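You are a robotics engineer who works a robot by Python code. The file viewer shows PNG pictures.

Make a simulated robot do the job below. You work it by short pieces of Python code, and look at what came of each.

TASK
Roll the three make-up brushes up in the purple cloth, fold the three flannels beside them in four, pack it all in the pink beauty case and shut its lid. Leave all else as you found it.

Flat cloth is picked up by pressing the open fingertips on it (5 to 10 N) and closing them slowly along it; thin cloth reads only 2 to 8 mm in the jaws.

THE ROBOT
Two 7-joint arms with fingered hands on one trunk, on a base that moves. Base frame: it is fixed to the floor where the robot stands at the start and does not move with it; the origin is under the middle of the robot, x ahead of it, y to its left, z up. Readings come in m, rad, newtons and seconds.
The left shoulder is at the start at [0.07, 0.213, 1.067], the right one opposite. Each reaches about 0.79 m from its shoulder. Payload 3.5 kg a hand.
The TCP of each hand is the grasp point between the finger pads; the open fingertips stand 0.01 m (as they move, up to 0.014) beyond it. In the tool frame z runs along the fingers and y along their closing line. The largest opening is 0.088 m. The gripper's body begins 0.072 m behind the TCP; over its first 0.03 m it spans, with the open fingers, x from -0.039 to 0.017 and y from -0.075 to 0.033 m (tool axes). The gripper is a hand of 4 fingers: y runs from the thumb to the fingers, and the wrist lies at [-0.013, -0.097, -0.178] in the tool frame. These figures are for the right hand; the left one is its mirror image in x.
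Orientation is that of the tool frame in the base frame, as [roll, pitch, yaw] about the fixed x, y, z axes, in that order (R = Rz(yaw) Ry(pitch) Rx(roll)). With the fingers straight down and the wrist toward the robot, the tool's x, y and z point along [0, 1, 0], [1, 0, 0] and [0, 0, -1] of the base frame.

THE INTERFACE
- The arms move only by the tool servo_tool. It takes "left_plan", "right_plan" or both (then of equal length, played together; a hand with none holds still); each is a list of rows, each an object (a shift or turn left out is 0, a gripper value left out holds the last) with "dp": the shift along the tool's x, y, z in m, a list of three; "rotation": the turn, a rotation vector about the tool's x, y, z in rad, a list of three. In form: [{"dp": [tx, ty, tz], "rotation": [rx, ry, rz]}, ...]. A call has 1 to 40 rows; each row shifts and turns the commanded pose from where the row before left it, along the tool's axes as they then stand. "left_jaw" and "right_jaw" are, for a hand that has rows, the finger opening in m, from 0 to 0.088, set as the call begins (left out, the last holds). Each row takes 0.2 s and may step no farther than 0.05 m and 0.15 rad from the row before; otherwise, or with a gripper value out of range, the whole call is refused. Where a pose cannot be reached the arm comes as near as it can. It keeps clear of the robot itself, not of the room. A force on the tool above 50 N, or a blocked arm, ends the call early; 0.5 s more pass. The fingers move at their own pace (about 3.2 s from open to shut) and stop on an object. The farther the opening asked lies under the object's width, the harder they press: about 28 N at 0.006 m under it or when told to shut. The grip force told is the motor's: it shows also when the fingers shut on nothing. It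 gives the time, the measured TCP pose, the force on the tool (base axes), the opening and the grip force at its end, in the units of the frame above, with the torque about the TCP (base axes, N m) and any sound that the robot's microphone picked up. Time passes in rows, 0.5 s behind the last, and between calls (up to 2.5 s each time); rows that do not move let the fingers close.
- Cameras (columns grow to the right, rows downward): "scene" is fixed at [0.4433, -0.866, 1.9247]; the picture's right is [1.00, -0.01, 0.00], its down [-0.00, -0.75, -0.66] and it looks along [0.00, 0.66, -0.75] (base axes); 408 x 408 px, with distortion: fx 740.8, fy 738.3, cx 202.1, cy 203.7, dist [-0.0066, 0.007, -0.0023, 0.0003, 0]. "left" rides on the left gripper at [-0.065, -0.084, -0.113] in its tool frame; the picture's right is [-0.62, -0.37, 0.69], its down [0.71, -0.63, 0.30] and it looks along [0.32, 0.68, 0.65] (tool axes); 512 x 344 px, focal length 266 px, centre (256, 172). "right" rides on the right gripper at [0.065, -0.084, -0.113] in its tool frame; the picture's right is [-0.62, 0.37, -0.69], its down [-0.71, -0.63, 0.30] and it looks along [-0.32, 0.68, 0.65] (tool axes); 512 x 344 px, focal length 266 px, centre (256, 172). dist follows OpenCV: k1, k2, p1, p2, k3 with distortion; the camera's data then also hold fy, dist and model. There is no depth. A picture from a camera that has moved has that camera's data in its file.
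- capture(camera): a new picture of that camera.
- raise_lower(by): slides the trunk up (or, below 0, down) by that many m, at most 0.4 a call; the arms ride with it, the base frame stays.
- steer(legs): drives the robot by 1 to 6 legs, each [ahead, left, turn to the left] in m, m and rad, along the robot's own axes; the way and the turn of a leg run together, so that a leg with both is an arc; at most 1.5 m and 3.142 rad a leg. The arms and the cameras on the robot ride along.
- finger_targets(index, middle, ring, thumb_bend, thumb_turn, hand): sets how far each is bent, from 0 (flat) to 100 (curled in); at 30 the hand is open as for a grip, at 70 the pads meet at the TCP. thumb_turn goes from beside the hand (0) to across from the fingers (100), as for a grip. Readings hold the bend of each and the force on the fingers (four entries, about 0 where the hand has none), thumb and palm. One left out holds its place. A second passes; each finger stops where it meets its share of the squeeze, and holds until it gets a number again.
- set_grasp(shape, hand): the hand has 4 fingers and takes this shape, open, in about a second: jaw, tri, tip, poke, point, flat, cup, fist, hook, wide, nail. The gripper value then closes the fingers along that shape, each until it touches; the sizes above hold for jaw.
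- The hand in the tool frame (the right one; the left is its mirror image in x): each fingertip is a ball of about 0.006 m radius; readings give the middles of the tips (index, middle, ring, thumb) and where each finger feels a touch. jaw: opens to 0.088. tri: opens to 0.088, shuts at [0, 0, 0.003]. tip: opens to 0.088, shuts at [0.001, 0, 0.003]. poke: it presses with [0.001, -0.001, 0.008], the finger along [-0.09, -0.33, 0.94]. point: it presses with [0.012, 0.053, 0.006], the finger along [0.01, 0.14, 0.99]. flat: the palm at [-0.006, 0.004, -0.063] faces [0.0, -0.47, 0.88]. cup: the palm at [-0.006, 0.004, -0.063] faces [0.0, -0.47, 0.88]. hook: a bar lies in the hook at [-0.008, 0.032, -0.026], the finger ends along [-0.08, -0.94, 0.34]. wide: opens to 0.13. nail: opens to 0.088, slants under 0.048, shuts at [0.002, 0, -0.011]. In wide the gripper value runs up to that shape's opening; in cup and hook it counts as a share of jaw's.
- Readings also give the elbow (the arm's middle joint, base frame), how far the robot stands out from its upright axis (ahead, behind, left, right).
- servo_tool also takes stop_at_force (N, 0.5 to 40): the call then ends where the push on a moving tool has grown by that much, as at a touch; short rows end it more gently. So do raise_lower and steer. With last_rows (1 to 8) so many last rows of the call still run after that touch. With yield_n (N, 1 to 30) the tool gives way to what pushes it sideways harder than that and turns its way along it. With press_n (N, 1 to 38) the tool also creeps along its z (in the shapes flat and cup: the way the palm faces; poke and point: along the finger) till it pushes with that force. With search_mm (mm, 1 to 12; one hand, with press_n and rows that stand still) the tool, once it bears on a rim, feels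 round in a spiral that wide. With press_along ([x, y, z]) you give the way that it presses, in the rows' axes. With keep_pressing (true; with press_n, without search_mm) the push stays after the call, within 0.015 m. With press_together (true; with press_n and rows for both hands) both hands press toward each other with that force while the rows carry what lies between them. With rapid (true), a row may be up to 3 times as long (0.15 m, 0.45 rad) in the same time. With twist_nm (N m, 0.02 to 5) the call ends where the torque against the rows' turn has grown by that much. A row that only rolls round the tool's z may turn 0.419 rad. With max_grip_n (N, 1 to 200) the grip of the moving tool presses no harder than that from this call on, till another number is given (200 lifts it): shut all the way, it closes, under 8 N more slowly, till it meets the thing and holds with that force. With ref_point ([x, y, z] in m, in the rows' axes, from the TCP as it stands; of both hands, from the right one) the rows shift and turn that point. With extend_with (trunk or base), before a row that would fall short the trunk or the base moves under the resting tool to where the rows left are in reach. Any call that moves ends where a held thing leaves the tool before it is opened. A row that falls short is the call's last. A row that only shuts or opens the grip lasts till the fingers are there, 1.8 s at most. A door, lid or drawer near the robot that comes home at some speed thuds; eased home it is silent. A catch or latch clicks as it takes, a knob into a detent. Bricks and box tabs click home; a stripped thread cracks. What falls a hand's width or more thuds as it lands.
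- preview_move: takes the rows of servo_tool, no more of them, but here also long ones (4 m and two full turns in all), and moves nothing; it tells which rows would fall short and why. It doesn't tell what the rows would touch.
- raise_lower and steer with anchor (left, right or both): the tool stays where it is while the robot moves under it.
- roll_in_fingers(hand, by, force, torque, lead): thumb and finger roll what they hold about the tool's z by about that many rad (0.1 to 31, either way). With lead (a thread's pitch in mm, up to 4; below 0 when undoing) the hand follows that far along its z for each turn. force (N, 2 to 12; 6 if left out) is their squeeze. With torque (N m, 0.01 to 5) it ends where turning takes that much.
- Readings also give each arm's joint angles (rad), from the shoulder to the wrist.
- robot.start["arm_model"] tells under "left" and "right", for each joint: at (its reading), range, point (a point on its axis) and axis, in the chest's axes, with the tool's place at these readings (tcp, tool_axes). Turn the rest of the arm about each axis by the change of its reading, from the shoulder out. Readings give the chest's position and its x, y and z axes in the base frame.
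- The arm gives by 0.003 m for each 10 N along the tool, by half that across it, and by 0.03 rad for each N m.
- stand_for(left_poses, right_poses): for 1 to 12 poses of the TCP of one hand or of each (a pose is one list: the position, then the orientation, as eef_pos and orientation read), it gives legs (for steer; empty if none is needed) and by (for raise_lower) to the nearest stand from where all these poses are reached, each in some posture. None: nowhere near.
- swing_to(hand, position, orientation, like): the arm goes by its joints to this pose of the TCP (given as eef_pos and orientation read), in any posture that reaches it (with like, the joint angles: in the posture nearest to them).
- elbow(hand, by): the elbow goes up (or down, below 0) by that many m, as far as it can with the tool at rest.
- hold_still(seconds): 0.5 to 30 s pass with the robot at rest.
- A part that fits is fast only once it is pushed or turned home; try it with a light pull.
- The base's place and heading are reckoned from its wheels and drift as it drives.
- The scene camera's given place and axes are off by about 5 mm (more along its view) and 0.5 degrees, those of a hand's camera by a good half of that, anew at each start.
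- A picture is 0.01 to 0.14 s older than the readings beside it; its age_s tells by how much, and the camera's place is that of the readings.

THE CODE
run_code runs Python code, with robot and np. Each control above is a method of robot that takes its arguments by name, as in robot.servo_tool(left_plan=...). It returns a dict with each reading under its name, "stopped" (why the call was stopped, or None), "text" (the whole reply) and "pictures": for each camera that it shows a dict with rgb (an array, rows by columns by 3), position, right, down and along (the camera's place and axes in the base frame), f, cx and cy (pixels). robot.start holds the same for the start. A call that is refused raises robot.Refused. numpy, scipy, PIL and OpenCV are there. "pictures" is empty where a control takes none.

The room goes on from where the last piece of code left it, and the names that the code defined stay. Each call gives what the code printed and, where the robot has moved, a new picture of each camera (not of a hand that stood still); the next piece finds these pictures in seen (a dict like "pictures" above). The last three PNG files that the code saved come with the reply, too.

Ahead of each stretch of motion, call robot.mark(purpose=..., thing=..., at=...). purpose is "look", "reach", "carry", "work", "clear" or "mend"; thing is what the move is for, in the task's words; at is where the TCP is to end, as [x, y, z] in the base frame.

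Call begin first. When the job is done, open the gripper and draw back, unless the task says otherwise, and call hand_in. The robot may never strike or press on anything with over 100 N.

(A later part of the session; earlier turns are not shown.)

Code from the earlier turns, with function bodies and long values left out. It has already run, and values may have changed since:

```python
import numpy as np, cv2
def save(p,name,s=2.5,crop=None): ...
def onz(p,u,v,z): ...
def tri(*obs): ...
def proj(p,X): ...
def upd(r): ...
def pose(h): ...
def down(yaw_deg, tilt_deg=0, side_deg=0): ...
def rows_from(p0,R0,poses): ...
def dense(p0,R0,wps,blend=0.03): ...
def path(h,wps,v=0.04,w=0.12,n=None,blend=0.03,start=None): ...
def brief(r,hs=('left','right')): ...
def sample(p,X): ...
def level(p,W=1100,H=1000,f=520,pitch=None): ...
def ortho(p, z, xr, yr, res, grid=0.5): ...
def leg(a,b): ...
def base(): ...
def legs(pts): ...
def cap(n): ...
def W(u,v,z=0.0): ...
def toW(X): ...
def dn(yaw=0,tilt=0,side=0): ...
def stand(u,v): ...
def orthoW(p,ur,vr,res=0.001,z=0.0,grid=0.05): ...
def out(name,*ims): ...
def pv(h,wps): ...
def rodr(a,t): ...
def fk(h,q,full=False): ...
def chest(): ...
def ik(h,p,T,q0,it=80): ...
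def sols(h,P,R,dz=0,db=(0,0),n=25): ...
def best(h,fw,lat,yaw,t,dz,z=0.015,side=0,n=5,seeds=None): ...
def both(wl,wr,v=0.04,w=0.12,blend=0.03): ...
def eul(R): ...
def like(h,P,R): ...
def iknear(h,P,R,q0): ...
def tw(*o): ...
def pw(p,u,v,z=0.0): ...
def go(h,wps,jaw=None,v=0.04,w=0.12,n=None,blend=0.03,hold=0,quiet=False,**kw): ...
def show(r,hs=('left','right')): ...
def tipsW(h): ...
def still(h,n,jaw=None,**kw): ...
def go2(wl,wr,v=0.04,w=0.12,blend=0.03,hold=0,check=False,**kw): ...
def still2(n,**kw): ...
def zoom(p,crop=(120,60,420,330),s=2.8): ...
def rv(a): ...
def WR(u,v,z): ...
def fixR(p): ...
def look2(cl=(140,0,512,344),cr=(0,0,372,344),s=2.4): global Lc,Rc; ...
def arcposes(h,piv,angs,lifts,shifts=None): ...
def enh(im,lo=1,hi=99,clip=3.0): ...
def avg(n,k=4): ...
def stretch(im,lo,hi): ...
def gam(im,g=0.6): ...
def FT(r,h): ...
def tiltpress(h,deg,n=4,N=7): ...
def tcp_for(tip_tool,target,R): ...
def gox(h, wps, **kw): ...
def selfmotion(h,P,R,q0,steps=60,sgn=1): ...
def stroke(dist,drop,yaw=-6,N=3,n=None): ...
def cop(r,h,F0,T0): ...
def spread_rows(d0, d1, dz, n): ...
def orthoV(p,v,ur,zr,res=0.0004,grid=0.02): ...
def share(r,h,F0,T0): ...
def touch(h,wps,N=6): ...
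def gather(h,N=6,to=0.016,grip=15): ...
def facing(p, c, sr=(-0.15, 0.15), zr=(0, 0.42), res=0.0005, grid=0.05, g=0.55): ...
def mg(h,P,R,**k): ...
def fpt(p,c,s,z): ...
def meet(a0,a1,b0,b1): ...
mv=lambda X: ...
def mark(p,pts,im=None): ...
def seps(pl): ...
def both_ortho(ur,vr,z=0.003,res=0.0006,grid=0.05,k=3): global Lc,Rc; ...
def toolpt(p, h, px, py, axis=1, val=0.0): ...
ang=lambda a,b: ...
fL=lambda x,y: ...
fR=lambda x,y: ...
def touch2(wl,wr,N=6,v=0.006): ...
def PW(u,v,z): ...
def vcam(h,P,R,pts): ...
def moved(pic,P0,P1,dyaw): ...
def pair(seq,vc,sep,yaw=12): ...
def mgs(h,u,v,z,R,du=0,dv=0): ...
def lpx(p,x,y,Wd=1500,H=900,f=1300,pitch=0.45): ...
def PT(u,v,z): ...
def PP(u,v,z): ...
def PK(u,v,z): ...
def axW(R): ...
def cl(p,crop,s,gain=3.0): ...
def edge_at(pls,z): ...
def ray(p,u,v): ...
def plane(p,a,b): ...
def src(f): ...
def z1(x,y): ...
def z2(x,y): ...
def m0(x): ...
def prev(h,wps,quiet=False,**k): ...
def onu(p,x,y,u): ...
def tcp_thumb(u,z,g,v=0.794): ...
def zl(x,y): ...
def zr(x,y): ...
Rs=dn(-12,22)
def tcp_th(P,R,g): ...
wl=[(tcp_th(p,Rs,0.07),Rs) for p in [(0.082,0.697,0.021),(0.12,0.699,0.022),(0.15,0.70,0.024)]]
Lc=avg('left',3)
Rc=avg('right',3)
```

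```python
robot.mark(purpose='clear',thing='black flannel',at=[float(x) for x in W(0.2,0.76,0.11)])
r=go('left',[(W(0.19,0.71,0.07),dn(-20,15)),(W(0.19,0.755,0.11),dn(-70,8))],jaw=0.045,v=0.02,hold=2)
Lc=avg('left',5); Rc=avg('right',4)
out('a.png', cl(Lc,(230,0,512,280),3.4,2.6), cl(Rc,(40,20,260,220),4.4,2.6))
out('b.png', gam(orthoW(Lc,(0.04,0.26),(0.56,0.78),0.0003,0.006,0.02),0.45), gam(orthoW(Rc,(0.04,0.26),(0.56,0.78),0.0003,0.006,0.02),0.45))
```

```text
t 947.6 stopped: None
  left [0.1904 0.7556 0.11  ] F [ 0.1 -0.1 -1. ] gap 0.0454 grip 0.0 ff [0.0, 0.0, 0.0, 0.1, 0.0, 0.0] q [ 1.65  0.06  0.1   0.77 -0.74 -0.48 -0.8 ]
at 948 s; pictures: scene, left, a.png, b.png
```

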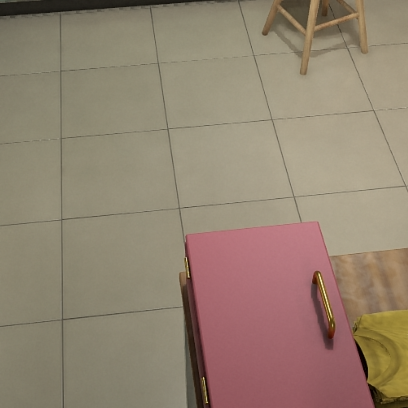

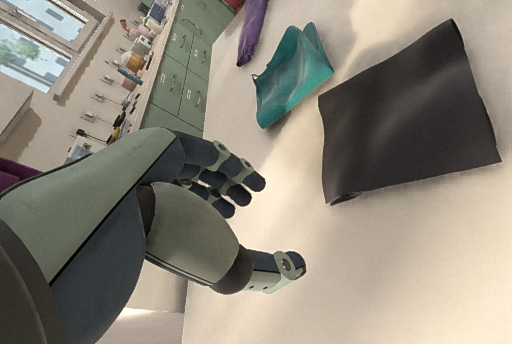

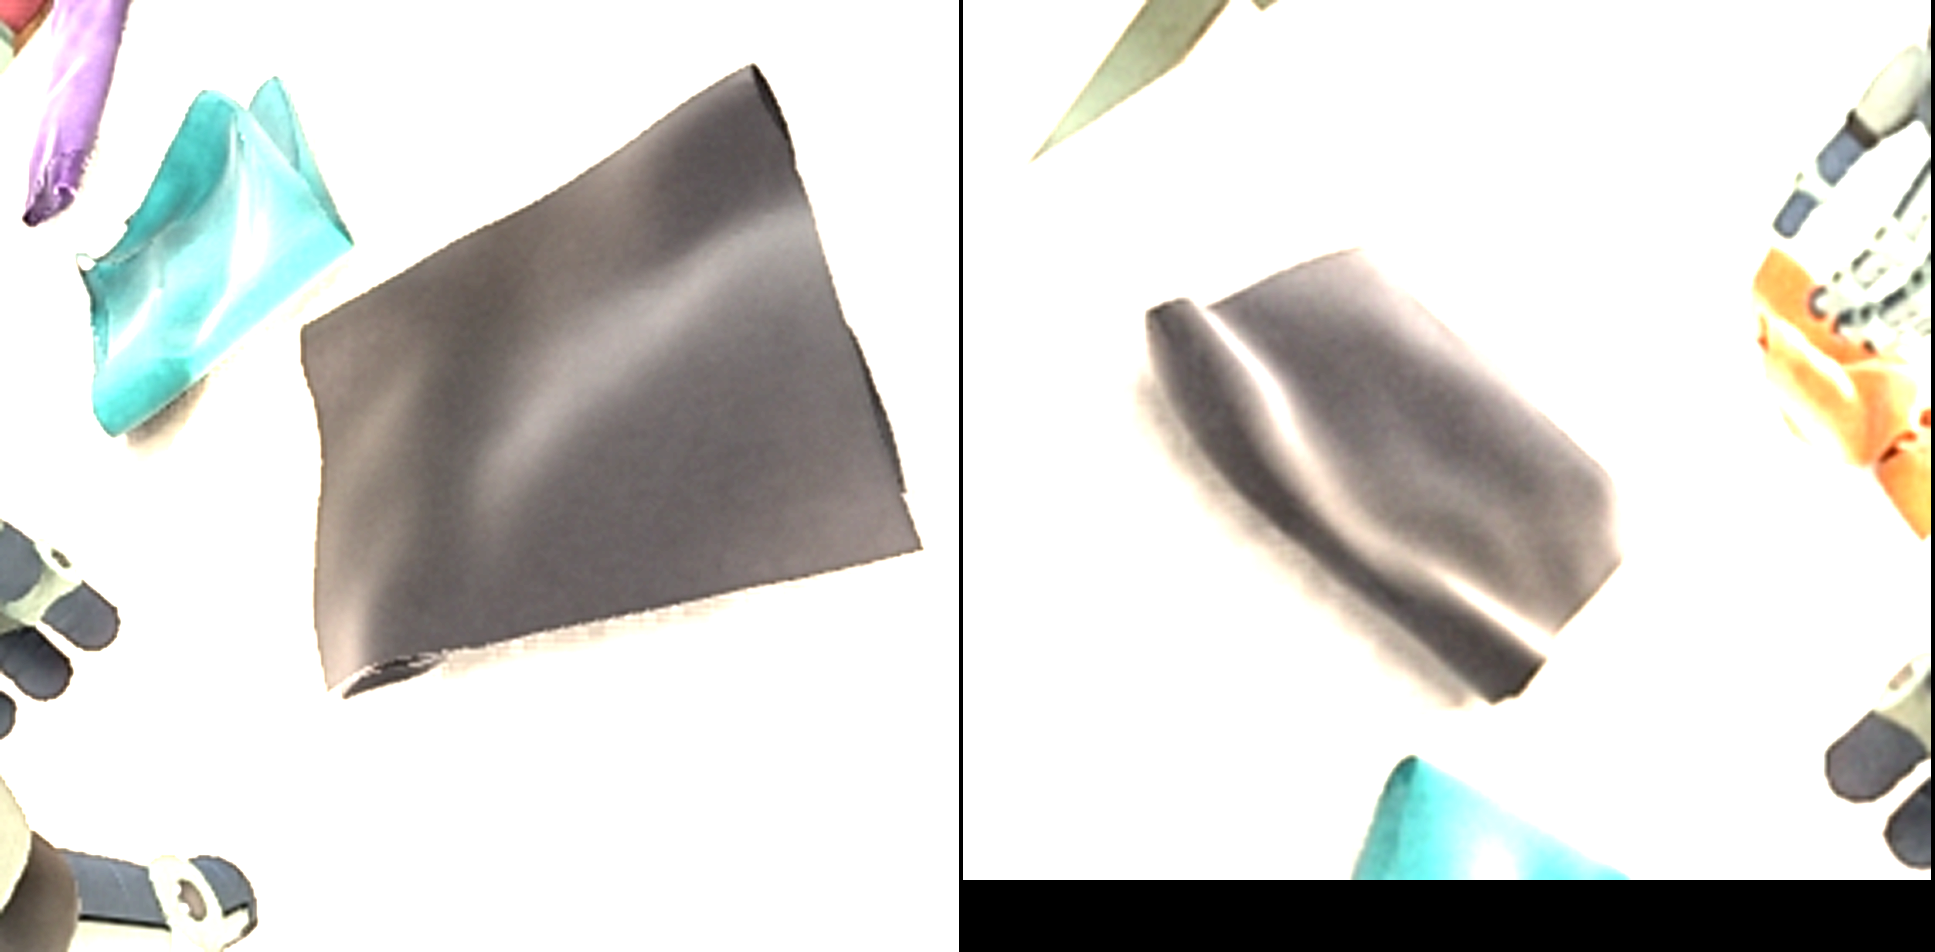

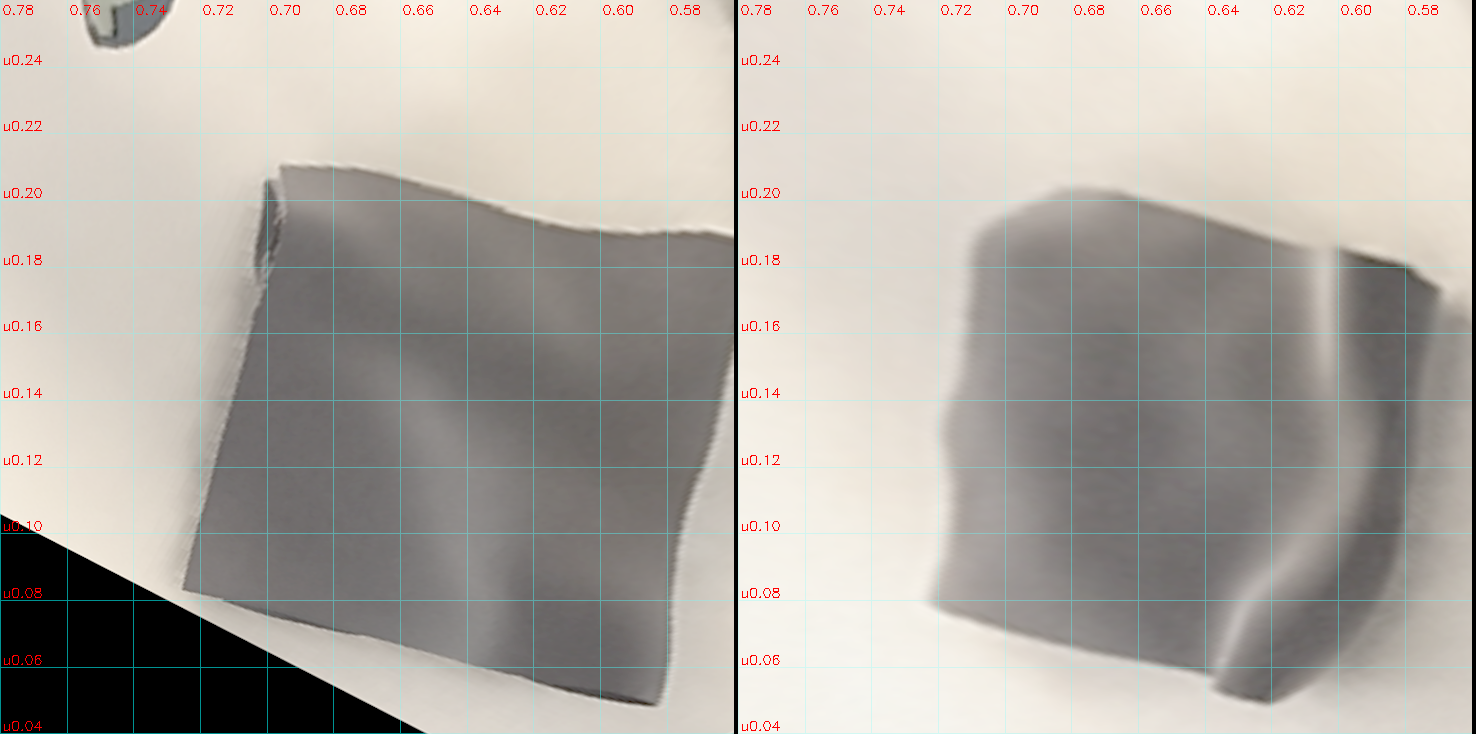

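```python
robot.mark(purpose='reach',thing='orange flannel',at=[float(x) for x in W(0.27,0.93,0.1)])
print(legs([stand(-0.372,0.715)]))
r=robot.steer(legs=legs([stand(-0.372,0.715)])); upd(r); show(r); print(base(), toW(np.r_[base()[:2],0]))
wl=[(W(0.27,0.86,0.17),dn(-35,10)),(W(0.25,0.96,0.20),dn(-10,0))]
wr=[(WR(0.24,0.52,0.2),dn(60,20)),(WR(0.24,0.62,0.24),dn(45,22))]
r=go2(wl,wr,v=0.03,check=True)
r=robot.raise_lower(by=-0.08); upd(r); show(r)
Lc=avg('left',4); Rc=avg('right',4)
out('a.png', zoom(Lc,(130,0,512,344),2.4), zoom(Rc,(0,0,380,344),2.4))
out('b.png', orthoW(Lc,(0.2,0.48),(0.8,1.08),0.0004,0.004,0.05), orthoW(Rc,(0.2,0.48),(0.8,1.08),0.0004,0.004,0.05))
```

```text
[[0.07309760179731646, 0.011512003886026117, 0.00407105255379836]]
t 949.4 stopped: None
  left [0.2633 0.7683 0.1093] F [-0.4  0.1 -0.9] gap 0.0454 grip 0.1 ff [0.1, 0.0, 0.0, 0.0, 0.1, 0.1] q [ 1.66  0.06  0.1   0.78 -0.74 -0.48 -0.8 ]
  right [0.2247 0.4322 0.1513] F [-0.3  1.   0.8] gap 0.0262 grip 0.0 ff [0.0, 0.0, 0.1, 0.0, 0.0, 0.1] q [ 1.49  0.66  1.32  0.62  0.88 -1.1  -2.58]
[ 1.2751 -1.0657 -3.017 ] [-0.3717  0.7129 -0.843 ]
t 952.7 stopped: None
  left [0.2503 0.9606 0.1995] F [-0.2  0.  -1. ] gap 0.0454 grip 0.1 ff [0.0, 0.0, 0.1, 0.0, 0.0, 0.1] q [ 2.25  0.16 -0.09  1.55 -0.19 -0.07 -0.29]
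  right [0.2301 0.6199 0.2331] F [0.2 0.4 0.5] gap 0.0262 grip 0.0 ff [0.0, 0.0, 0.1, 0.0, 0.1, 0.1] q [ 1.26  0.79  1.95  1.66  0.7   0.16 -1.72]
t 954.2 stopped: None
  left [0.2492 0.9604 0.12  ] F [ 0.  0. -1.] gap 0.0454 grip 0.0 ff [0.0, 0.0, 0.1, 0.1, 0.1, 0.0] q [ 2.25  0.16 -0.09  1.55 -0.18 -0.07 -0.29]
  right [0.2302 0.6204 0.154 ] F [-0.2  0.6  0.6] gap 0.0262 grip 0.0 ff [0.0, 0.1, 0.0, 0.0, 0.0, 0.0] q [ 1.26  0.79  1.96  1.66  0.7   0.16 -1.72]
at 954 s; pictures: scene, right, left, a.png, b.png
```

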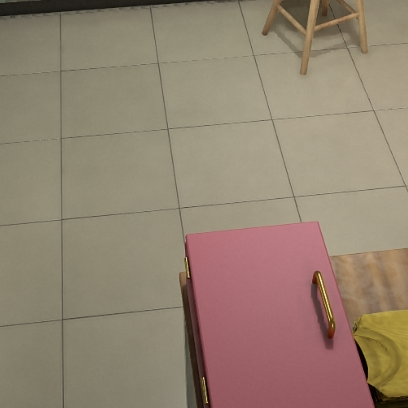

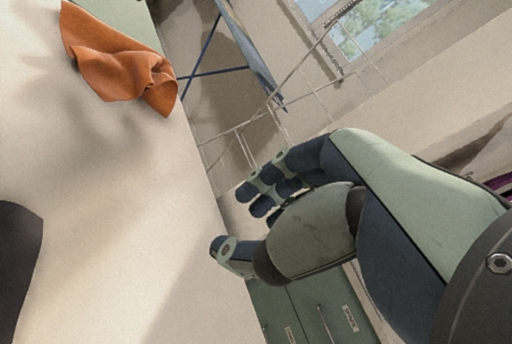

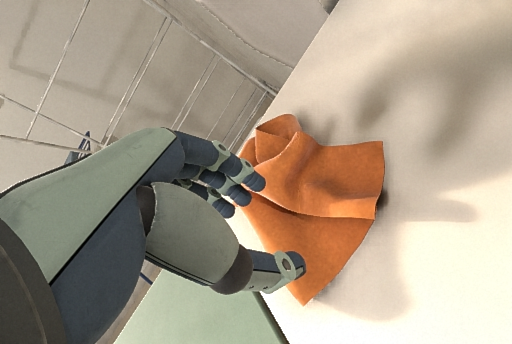

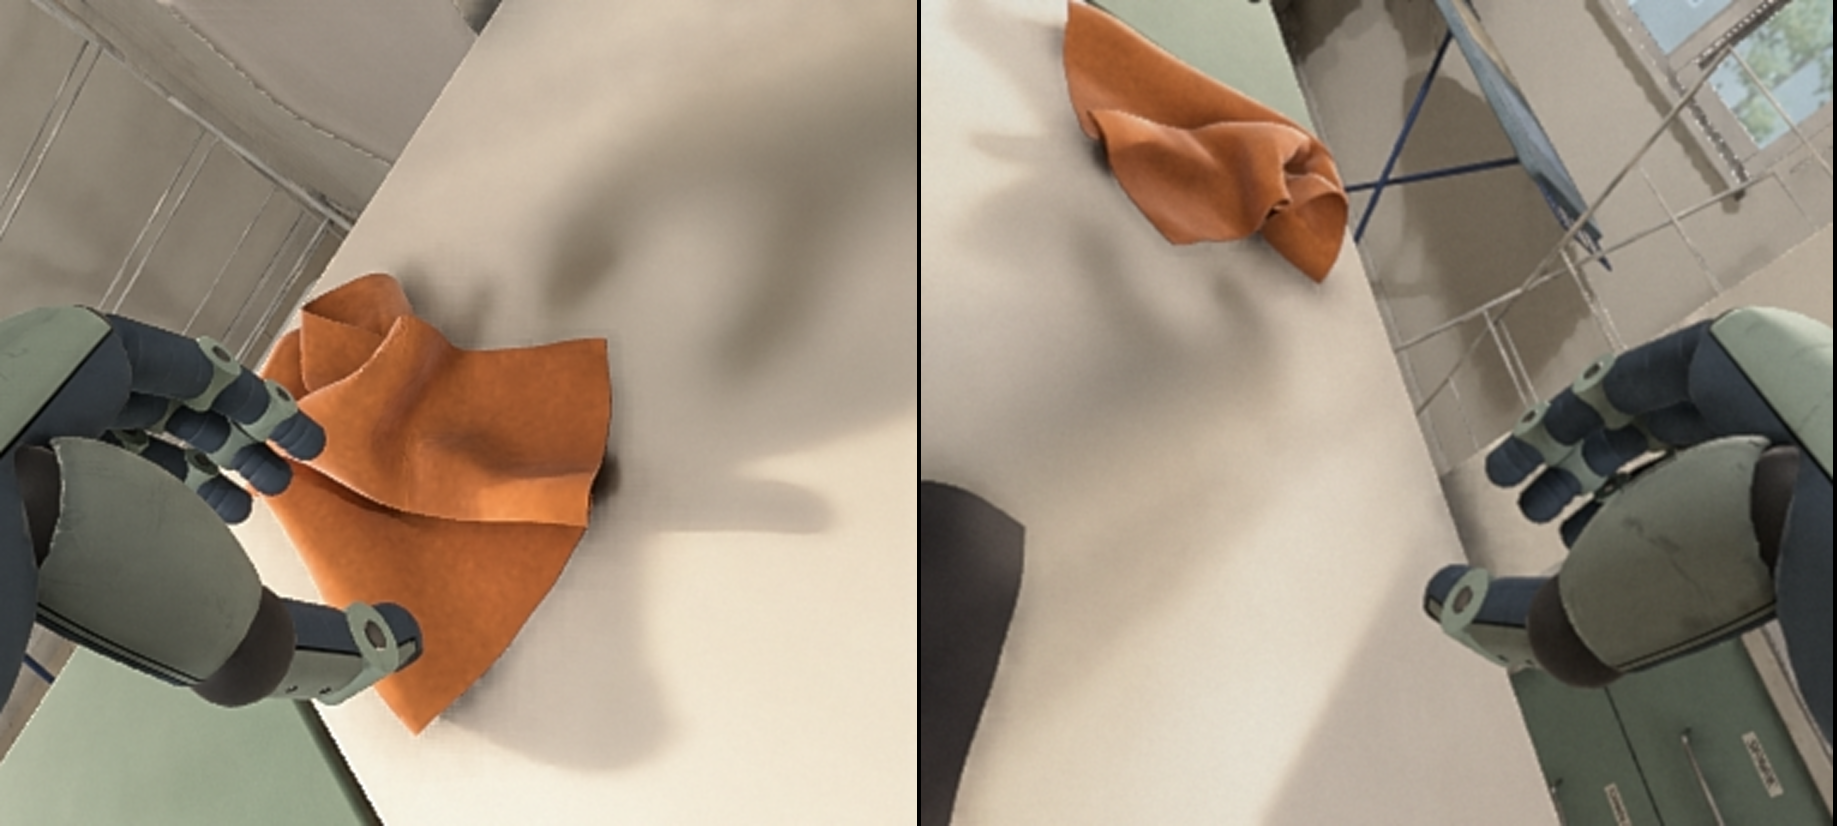

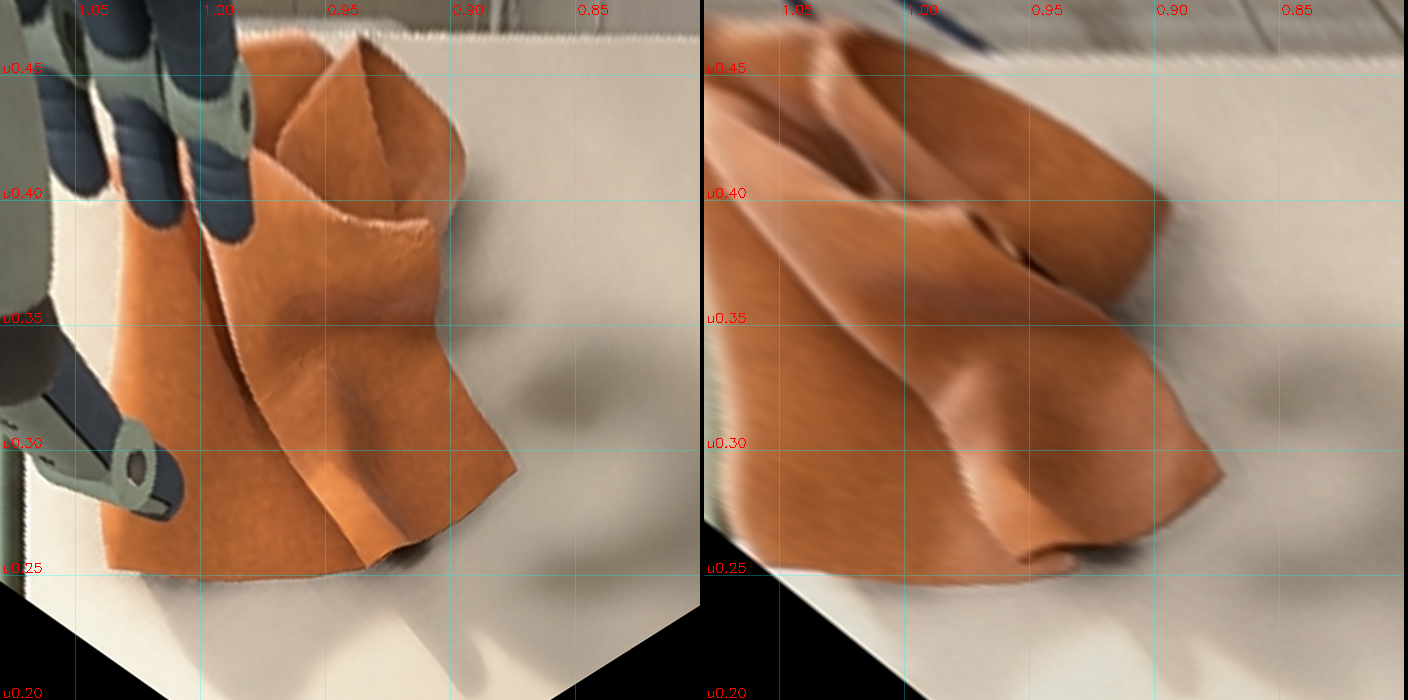

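```python
B=np.array([0.292,0.873]); bis=np.array([np.cos(np.radians(77)),np.sin(np.radians(77))])
# closing line across the diagonal: the three fingers stand in a row along it
R0=dn(-13,-4)
P0=B+0.047*bis-0.011*np.array([np.cos(np.radians(-13)),np.sin(np.radians(-13))])
print(P0, mg('left',W(*P0,0.01),R0)[0])
wd=[(W(0.25,0.905,0.009),dn(-40,-4)),(W(0.17,0.885,0.009),dn(-75,-4)),(W(0.10,0.87,0.009),dn(-90,-4)),(W(0.05,0.862,0.009),dn(-90,-4))]
prev('left',[(W(*P0,0.03),R0),(W(*P0,0.009),R0)]+wd,v=0.03)
robot.mark(purpose='reach',thing='orange flannel',at=[float(x) for x in W(*P0,0.009)])
r=go('left',[(W(*P0,0.045),R0),(W(*P0,0.022),R0)],jaw=0.01,v=0.018,quiet=True)
r=go('left',[(W(*P0,0.002),R0)],v=0.004,stop_at_force=2.0)
print(tipsW('left'))
Lc=avg('left',3)
out('a.png', zoom(Lc,(130,100,512,344),2.4), orthoW(Lc,(0.2,0.38),(0.82,1.0),0.0003,0.002,0.02))
```

```text
[0.2919 0.9213] 0.74
19 every row is in reach
t 958.1 stopped: stopped in row 7 (left hand): the force on the tool changed by as much as was asked; the commanded pose now lies on the row's line, as far along as the tool got
  left [0.2919 0.9207 0.0091] F [ 0.   0.2 -0.5] gap 0.0103 grip 0.0 ff [0.0, 0.1, 0.0, 0.0, 0.0, 0.0] q [ 1.83  0.08 -0.    1.1  -0.15 -0.17 -0.24]
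[[0.3014 0.9137 0.0054]
 [0.3048 0.9274 0.0057]
 [0.3068 0.9403 0.0083]
 [0.2801 0.9234 0.0069]]
at 958 s; pictures: scene, left, a.png
```

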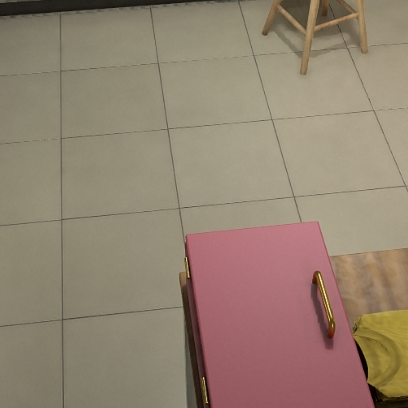

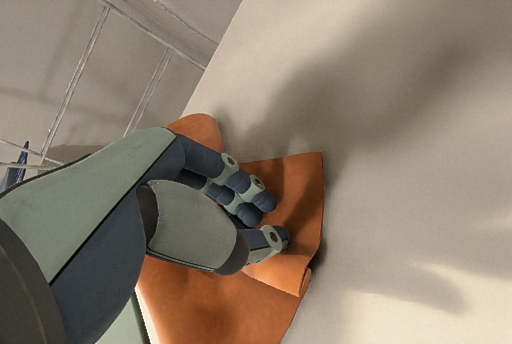

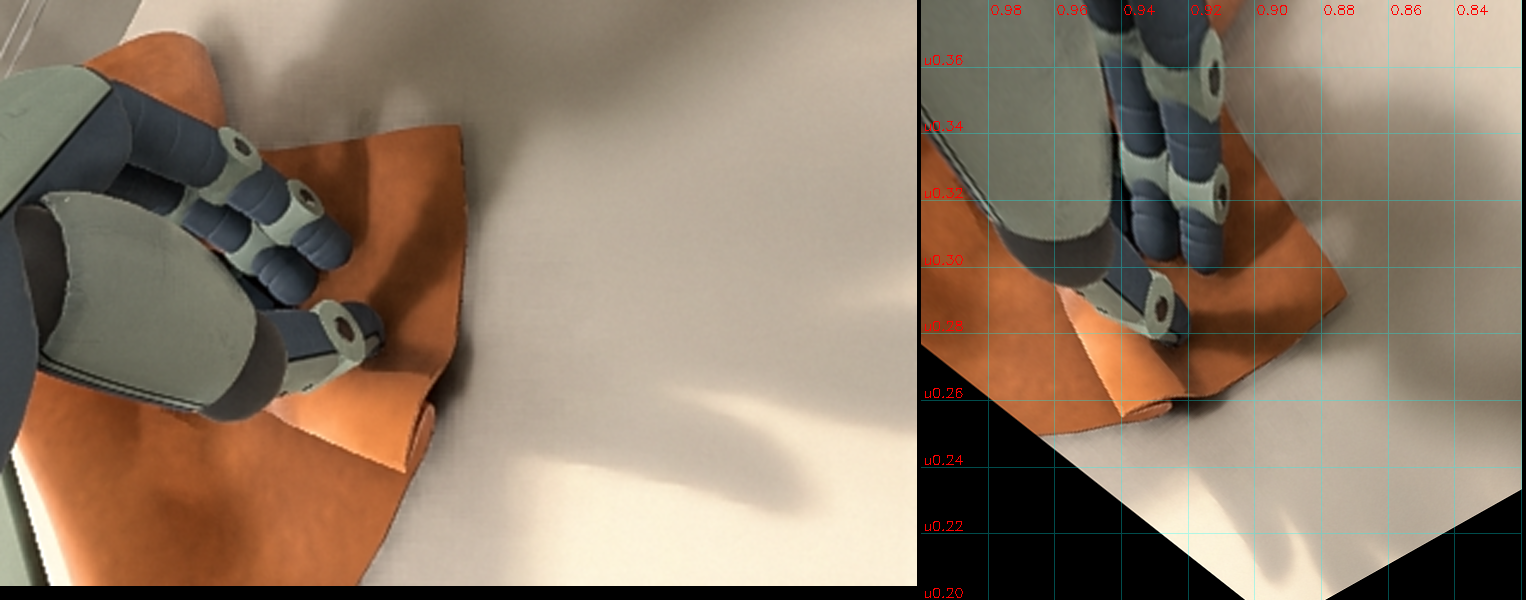

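```python
robot.mark(purpose='work',thing='orange flannel',at=[float(x) for x in W(0.025,0.86,0.009)])
z0=toW(pose('left')[0])[2]
wd=[(W(0.25,0.895,z0),dn(-35,-4)),(W(0.17,0.872,z0),dn(-68,-4)),(W(0.10,0.862,z0),dn(-86,-4)),(W(0.055,0.86,z0),dn(-88,-4))]
r=go('left',wd,v=0.014,w=0.1,press_n=2.5,hold=1)
print(tipsW('left'))
Lc=avg('left',3)
out('a.png', zoom(Lc,(100,0,512,344),2.2), orthoW(Lc,(-0.04,0.2),(0.74,0.98),0.0003,0.002,0.02))
```

```text
t 962.5 stopped: None
  left [0.0545 0.861  0.008 ] F [1.2 0.1 4. ] gap 0.0108 grip 0.2 ff [0.0, 0.0, 0.0, 0.1, 0.0, 0.1] q [ 2.03 -0.04 -0.3   1.83 -0.88 -0.18 -1.46]
[[0.0502 0.85   0.0043]
 [0.0643 0.8502 0.0047]
 [0.0773 0.8515 0.0073]
 [0.0541 0.873  0.0057]]
at 963 s; pictures: scene, left, a.png
```

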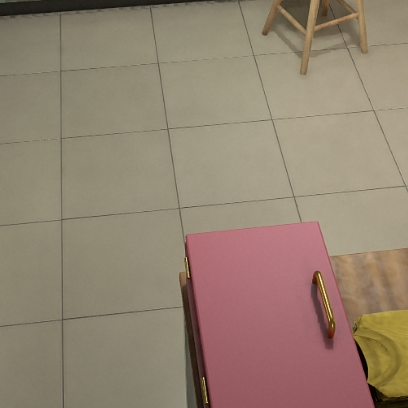

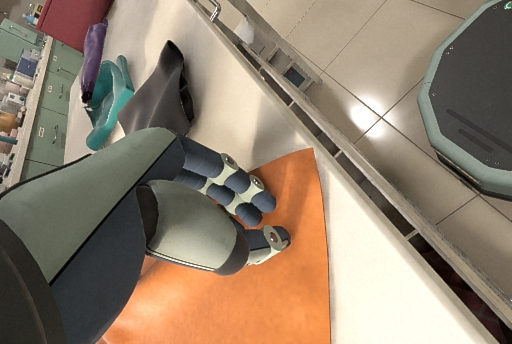

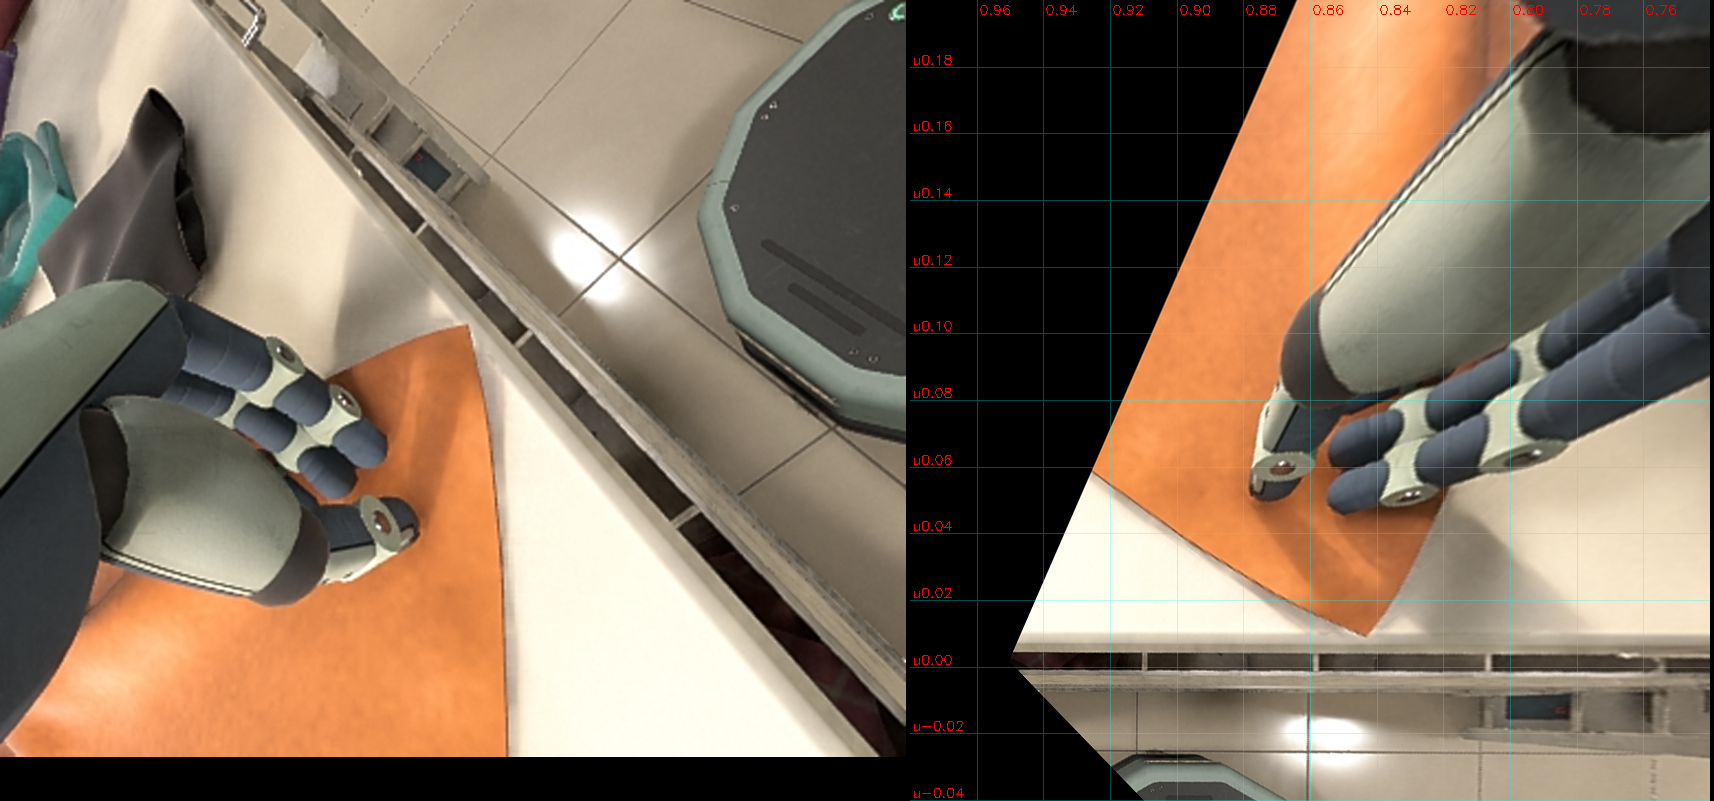

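```python
z0=toW(pose('left')[0])[2]
r=go('left',[(W(0.0165,0.86,z0),dn(-88,-4))],v=0.008,press_n=2.5,hold=1)
robot.mark(purpose='reach',thing='orange flannel',at=[float(x) for x in W(-0.008,0.845,0.01)])
r=robot.raise_lower(by=0.08); upd(r)
r=robot.steer(legs=legs([stand(-0.445,0.745)])); upd(r); show(r); print(toW(np.r_[base()[:2],0]))
Lc=avg('left',3); Rc=avg('right',3)
out('a.png', zoom(Lc,(100,0,512,344),2.2), orthoW(Lc,(-0.06,0.18),(0.72,0.98),0.0003,0.002,0.02))
```

```text
t 964.3 stopped: None
  left [0.0163 0.8601 0.0081] F [ 0.6 -0.2  1.9] gap 0.0111 grip 0.1 ff [0.1, 0.1, 0.0, 0.1, 0.0, 0.0] q [ 2.06 -0.06 -0.31  1.99 -0.88 -0.1  -1.55]
t 967.7 stopped: None
  left [-0.0594  0.8943  0.087 ] F [-0.1 -0.1 -1.3] gap 0.0113 grip 0.1 ff [0.0, 0.0, 0.0, 0.0, 0.0, 0.0] q [ 2.06 -0.06 -0.31  1.99 -0.88 -0.09 -1.55]
  right [0.1551 0.6532 0.2333] F [0.7 1.1 0.7] gap 0.0262 grip 0.0 ff [0.0, 0.0, 0.0, 0.0, 0.0, 0.0] q [ 1.25  0.78  1.96  1.66  0.7   0.16 -1.72]
[-0.4419  0.7464 -0.843 ]
at 968 s; pictures: scene, right, left, a.png
```

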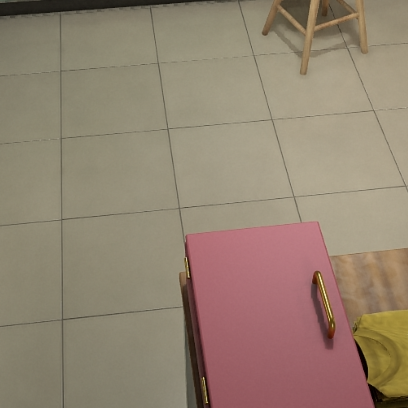

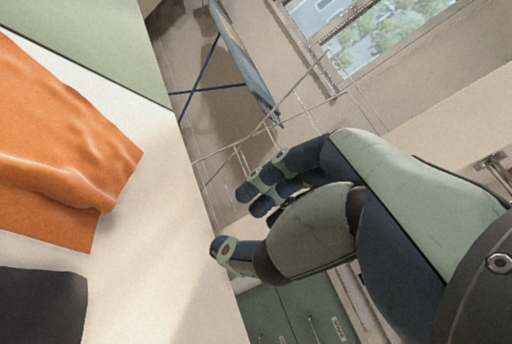

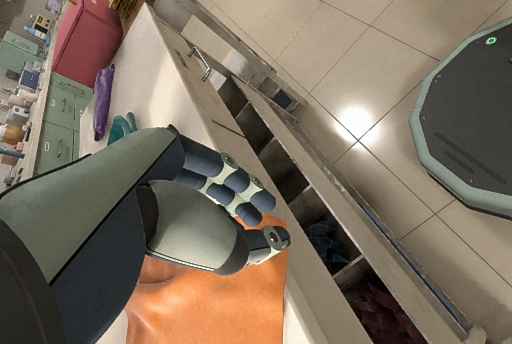

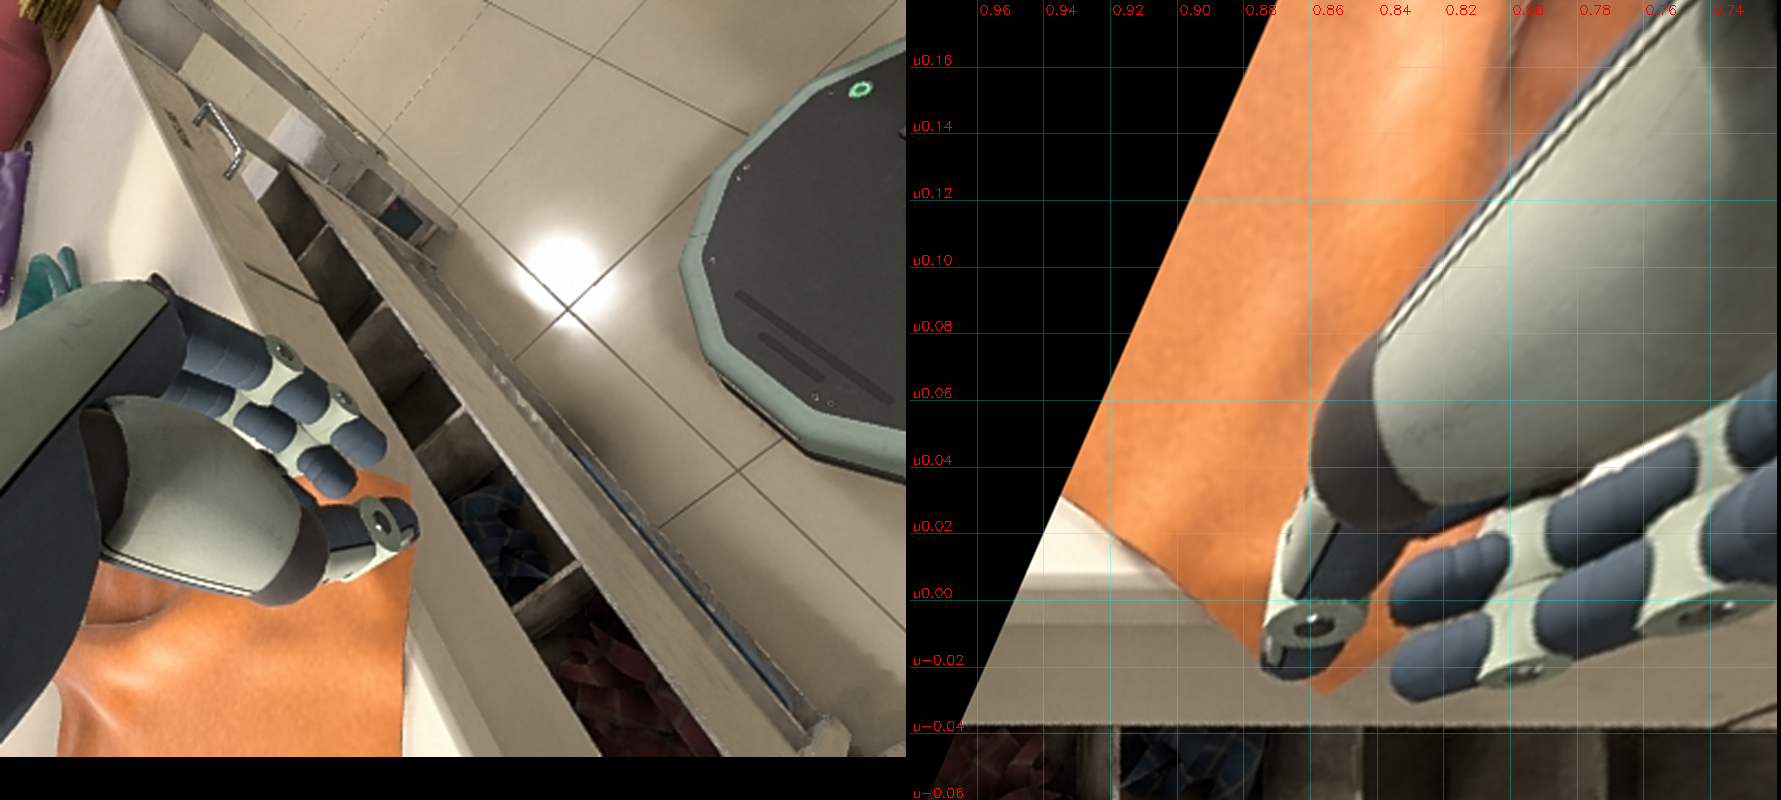

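```python
L0=Lc
Rg=dn(0,44,-30)
wl=[(W(-0.04,0.87,0.07),dn(-40,25,-12)),(W(-0.015,0.848,0.03),dn(-5,42,-28)),(tcp_thumb(-0.04,-0.03,0.07,0.845),Rg)]
prev('left',wl+[(tcp_thumb(-0.012,-0.034,0.07,0.845),Rg),(tcp_thumb(-0.012,0.0,0.07,0.845),Rg),(tcp_thumb(-0.011,0.006,0.0,0.845),Rg)],v=0.015)
```

```text
20 every row is in reach
at 968 s; pictures: scene
```

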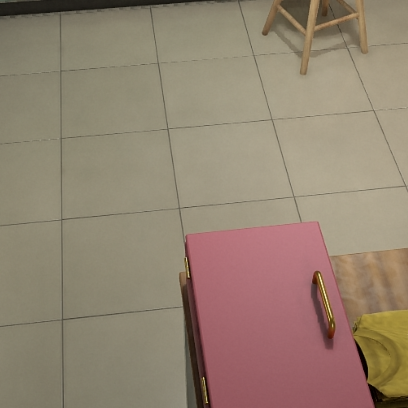

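```python
r=go('left',wl,jaw=0.07,v=0.015,w=0.11,hold=1)
print(tipsW('left'))
Lc=avg('left',3)
out('a.png', zoom(Lc,(150,100,450,344),3.5))
```

```text
t 971.6 stopped: None
  left [-0.0097  0.8441 -0.0022] F [ 0.1  0.6 -1.6] gap 0.0705 grip 0.1 ff [0.0, 0.0, 0.0, 0.0, 0.0, 0.0] q [ 0.73  0.58  0.84  1.49 -1.43  0.34 -1.81]
[[ 0.0202  0.8385  0.0262]
 [ 0.0239  0.85    0.0202]
 [ 0.0273  0.8638  0.0181]
 [-0.0374  0.8427 -0.0335]]
at 972 s; pictures: scene, left, a.png
```

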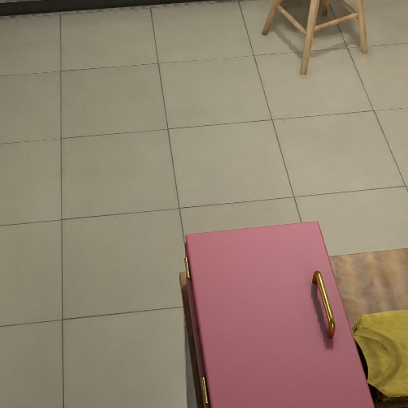

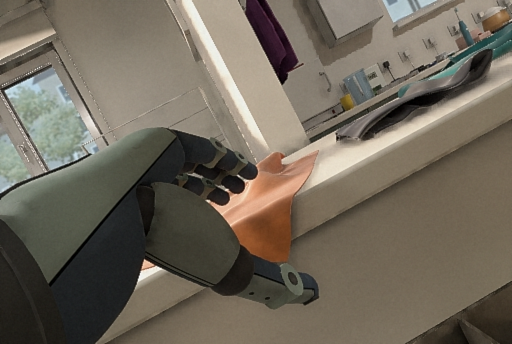

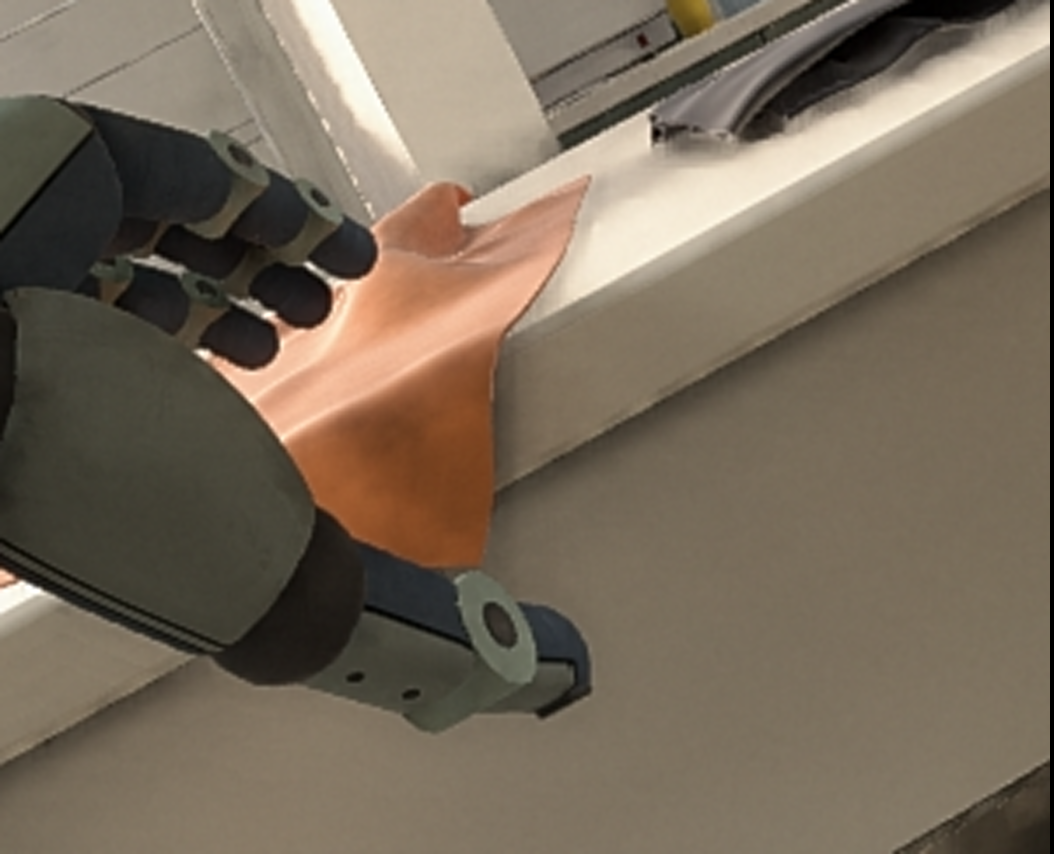

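```python
print(tw((L0,287.3,221.4),(Lc,288.3,262.3)))
for u in (0.0,0.004,0.008): print(onu(Lc,150+700/3.5,100+232/3.5,u),onu(Lc,150+700/3.5,100+380/3.5,u))
print(tw((L0,287.3,221.4),(Lc,288.3,262.3))[0][2])
```

```text
(array([-0.0165,  0.8437, -0.0263]), [0.002, 0.002])
[0.     0.7836 0.0001] [ 0.      0.7957 -0.0234]
[ 0.004   0.7821 -0.0007] [ 0.004   0.7945 -0.0248]
[ 0.008   0.7806 -0.0015] [ 0.008   0.7933 -0.0261]
-0.026309214984660434
at 972 s; pictures: none, as the robot has not moved
```

```python
vv=0.8455
w2=[(tcp_thumb(-0.03,-0.041,0.08,vv),Rg),(tcp_thumb(-0.0105,-0.040,0.08,vv),Rg),(tcp_thumb(-0.0105,-0.018,0.08,vv),Rg),(tcp_thumb(-0.013,0.0,0.08,vv),Rg)]
r=go('left',w2,jaw=0.08,v=0.006,blend=0.005,stop_at_force=6)
print(tipsW('left'))
Lc=avg('left',3)
out('a.png', zoom(Lc,(150,100,450,344),3.5))
```

```text
t 975.1 stopped: None
  left [0.0204 0.8461 0.032 ] F [ 0.3  0.5 -1.8] gap 0.0788 grip 0.0 ff [0.0, 0.0, 0.1, 0.1, 0.1, 0.1] q [ 0.75  0.7   1.04  1.64 -1.24  0.29 -1.87]
[[ 0.0541  0.8407  0.0635]
 [ 0.0582  0.8522  0.059 ]
 [ 0.0622  0.8654  0.056 ]
 [-0.0116  0.8456 -0.0018]]
at 975 s; pictures: scene, left, a.png
```

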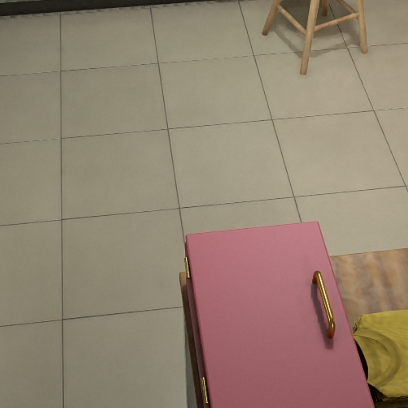

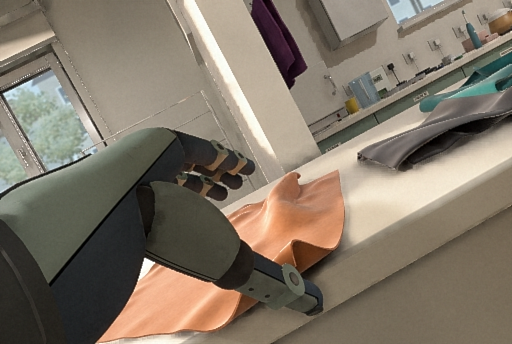

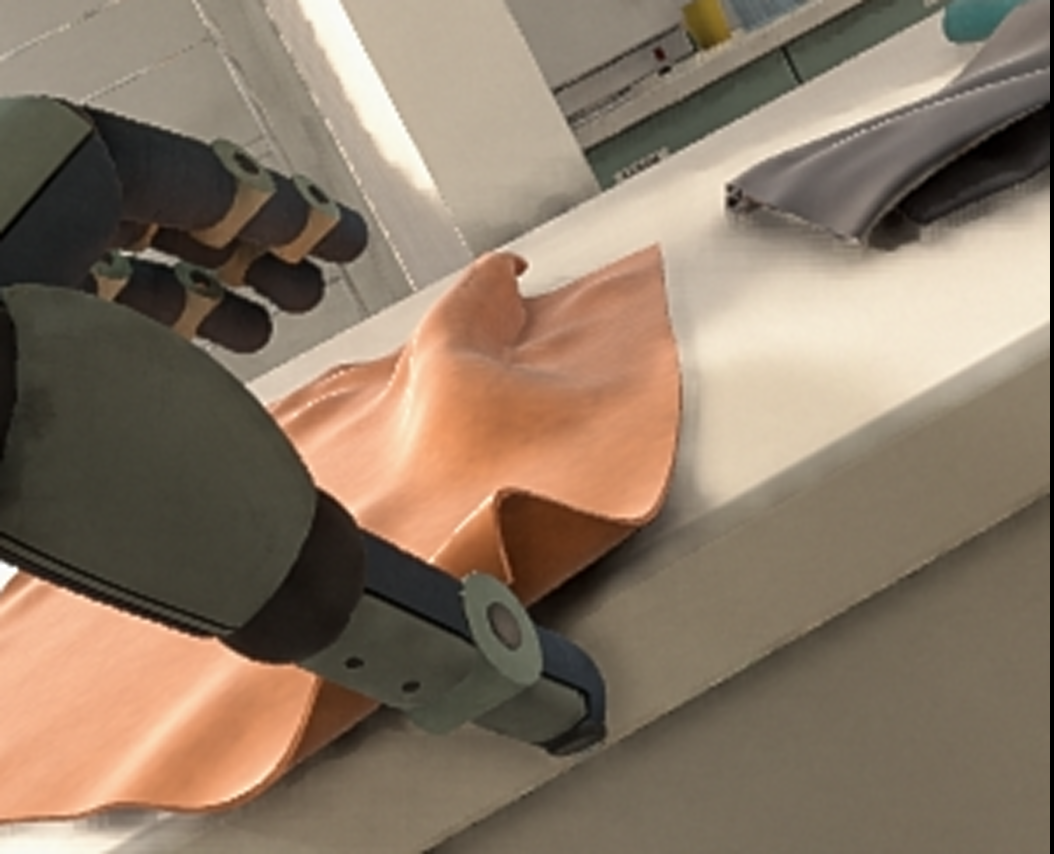

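```python
r=go('left',[(tcp_thumb(-0.019,0.001,0.035,vv),Rg)],jaw=0.035,n=9,hold=1)
print(tipsW('left'))
Lc=avg('left',3)
out('a.png', zoom(Lc,(190,140,370,330),5))
```

```text
t 977.2 stopped: None
  left [-0.0022  0.8451  0.0169] F [ 0.4  0.5 -1.8] gap 0.0354 grip 0.1 ff [0.1, 0.0, 0.1, 0.1, 0.0, 0.0] q [ 0.63  0.7   1.12  1.62 -1.25  0.22 -1.92]
[[ 0.0144  0.8394  0.0325]
 [ 0.0199  0.8513  0.0292]
 [ 0.0232  0.8648  0.0256]
 [-0.0184  0.8441 -0.0004]]
at 977 s; pictures: scene, left, a.png
```

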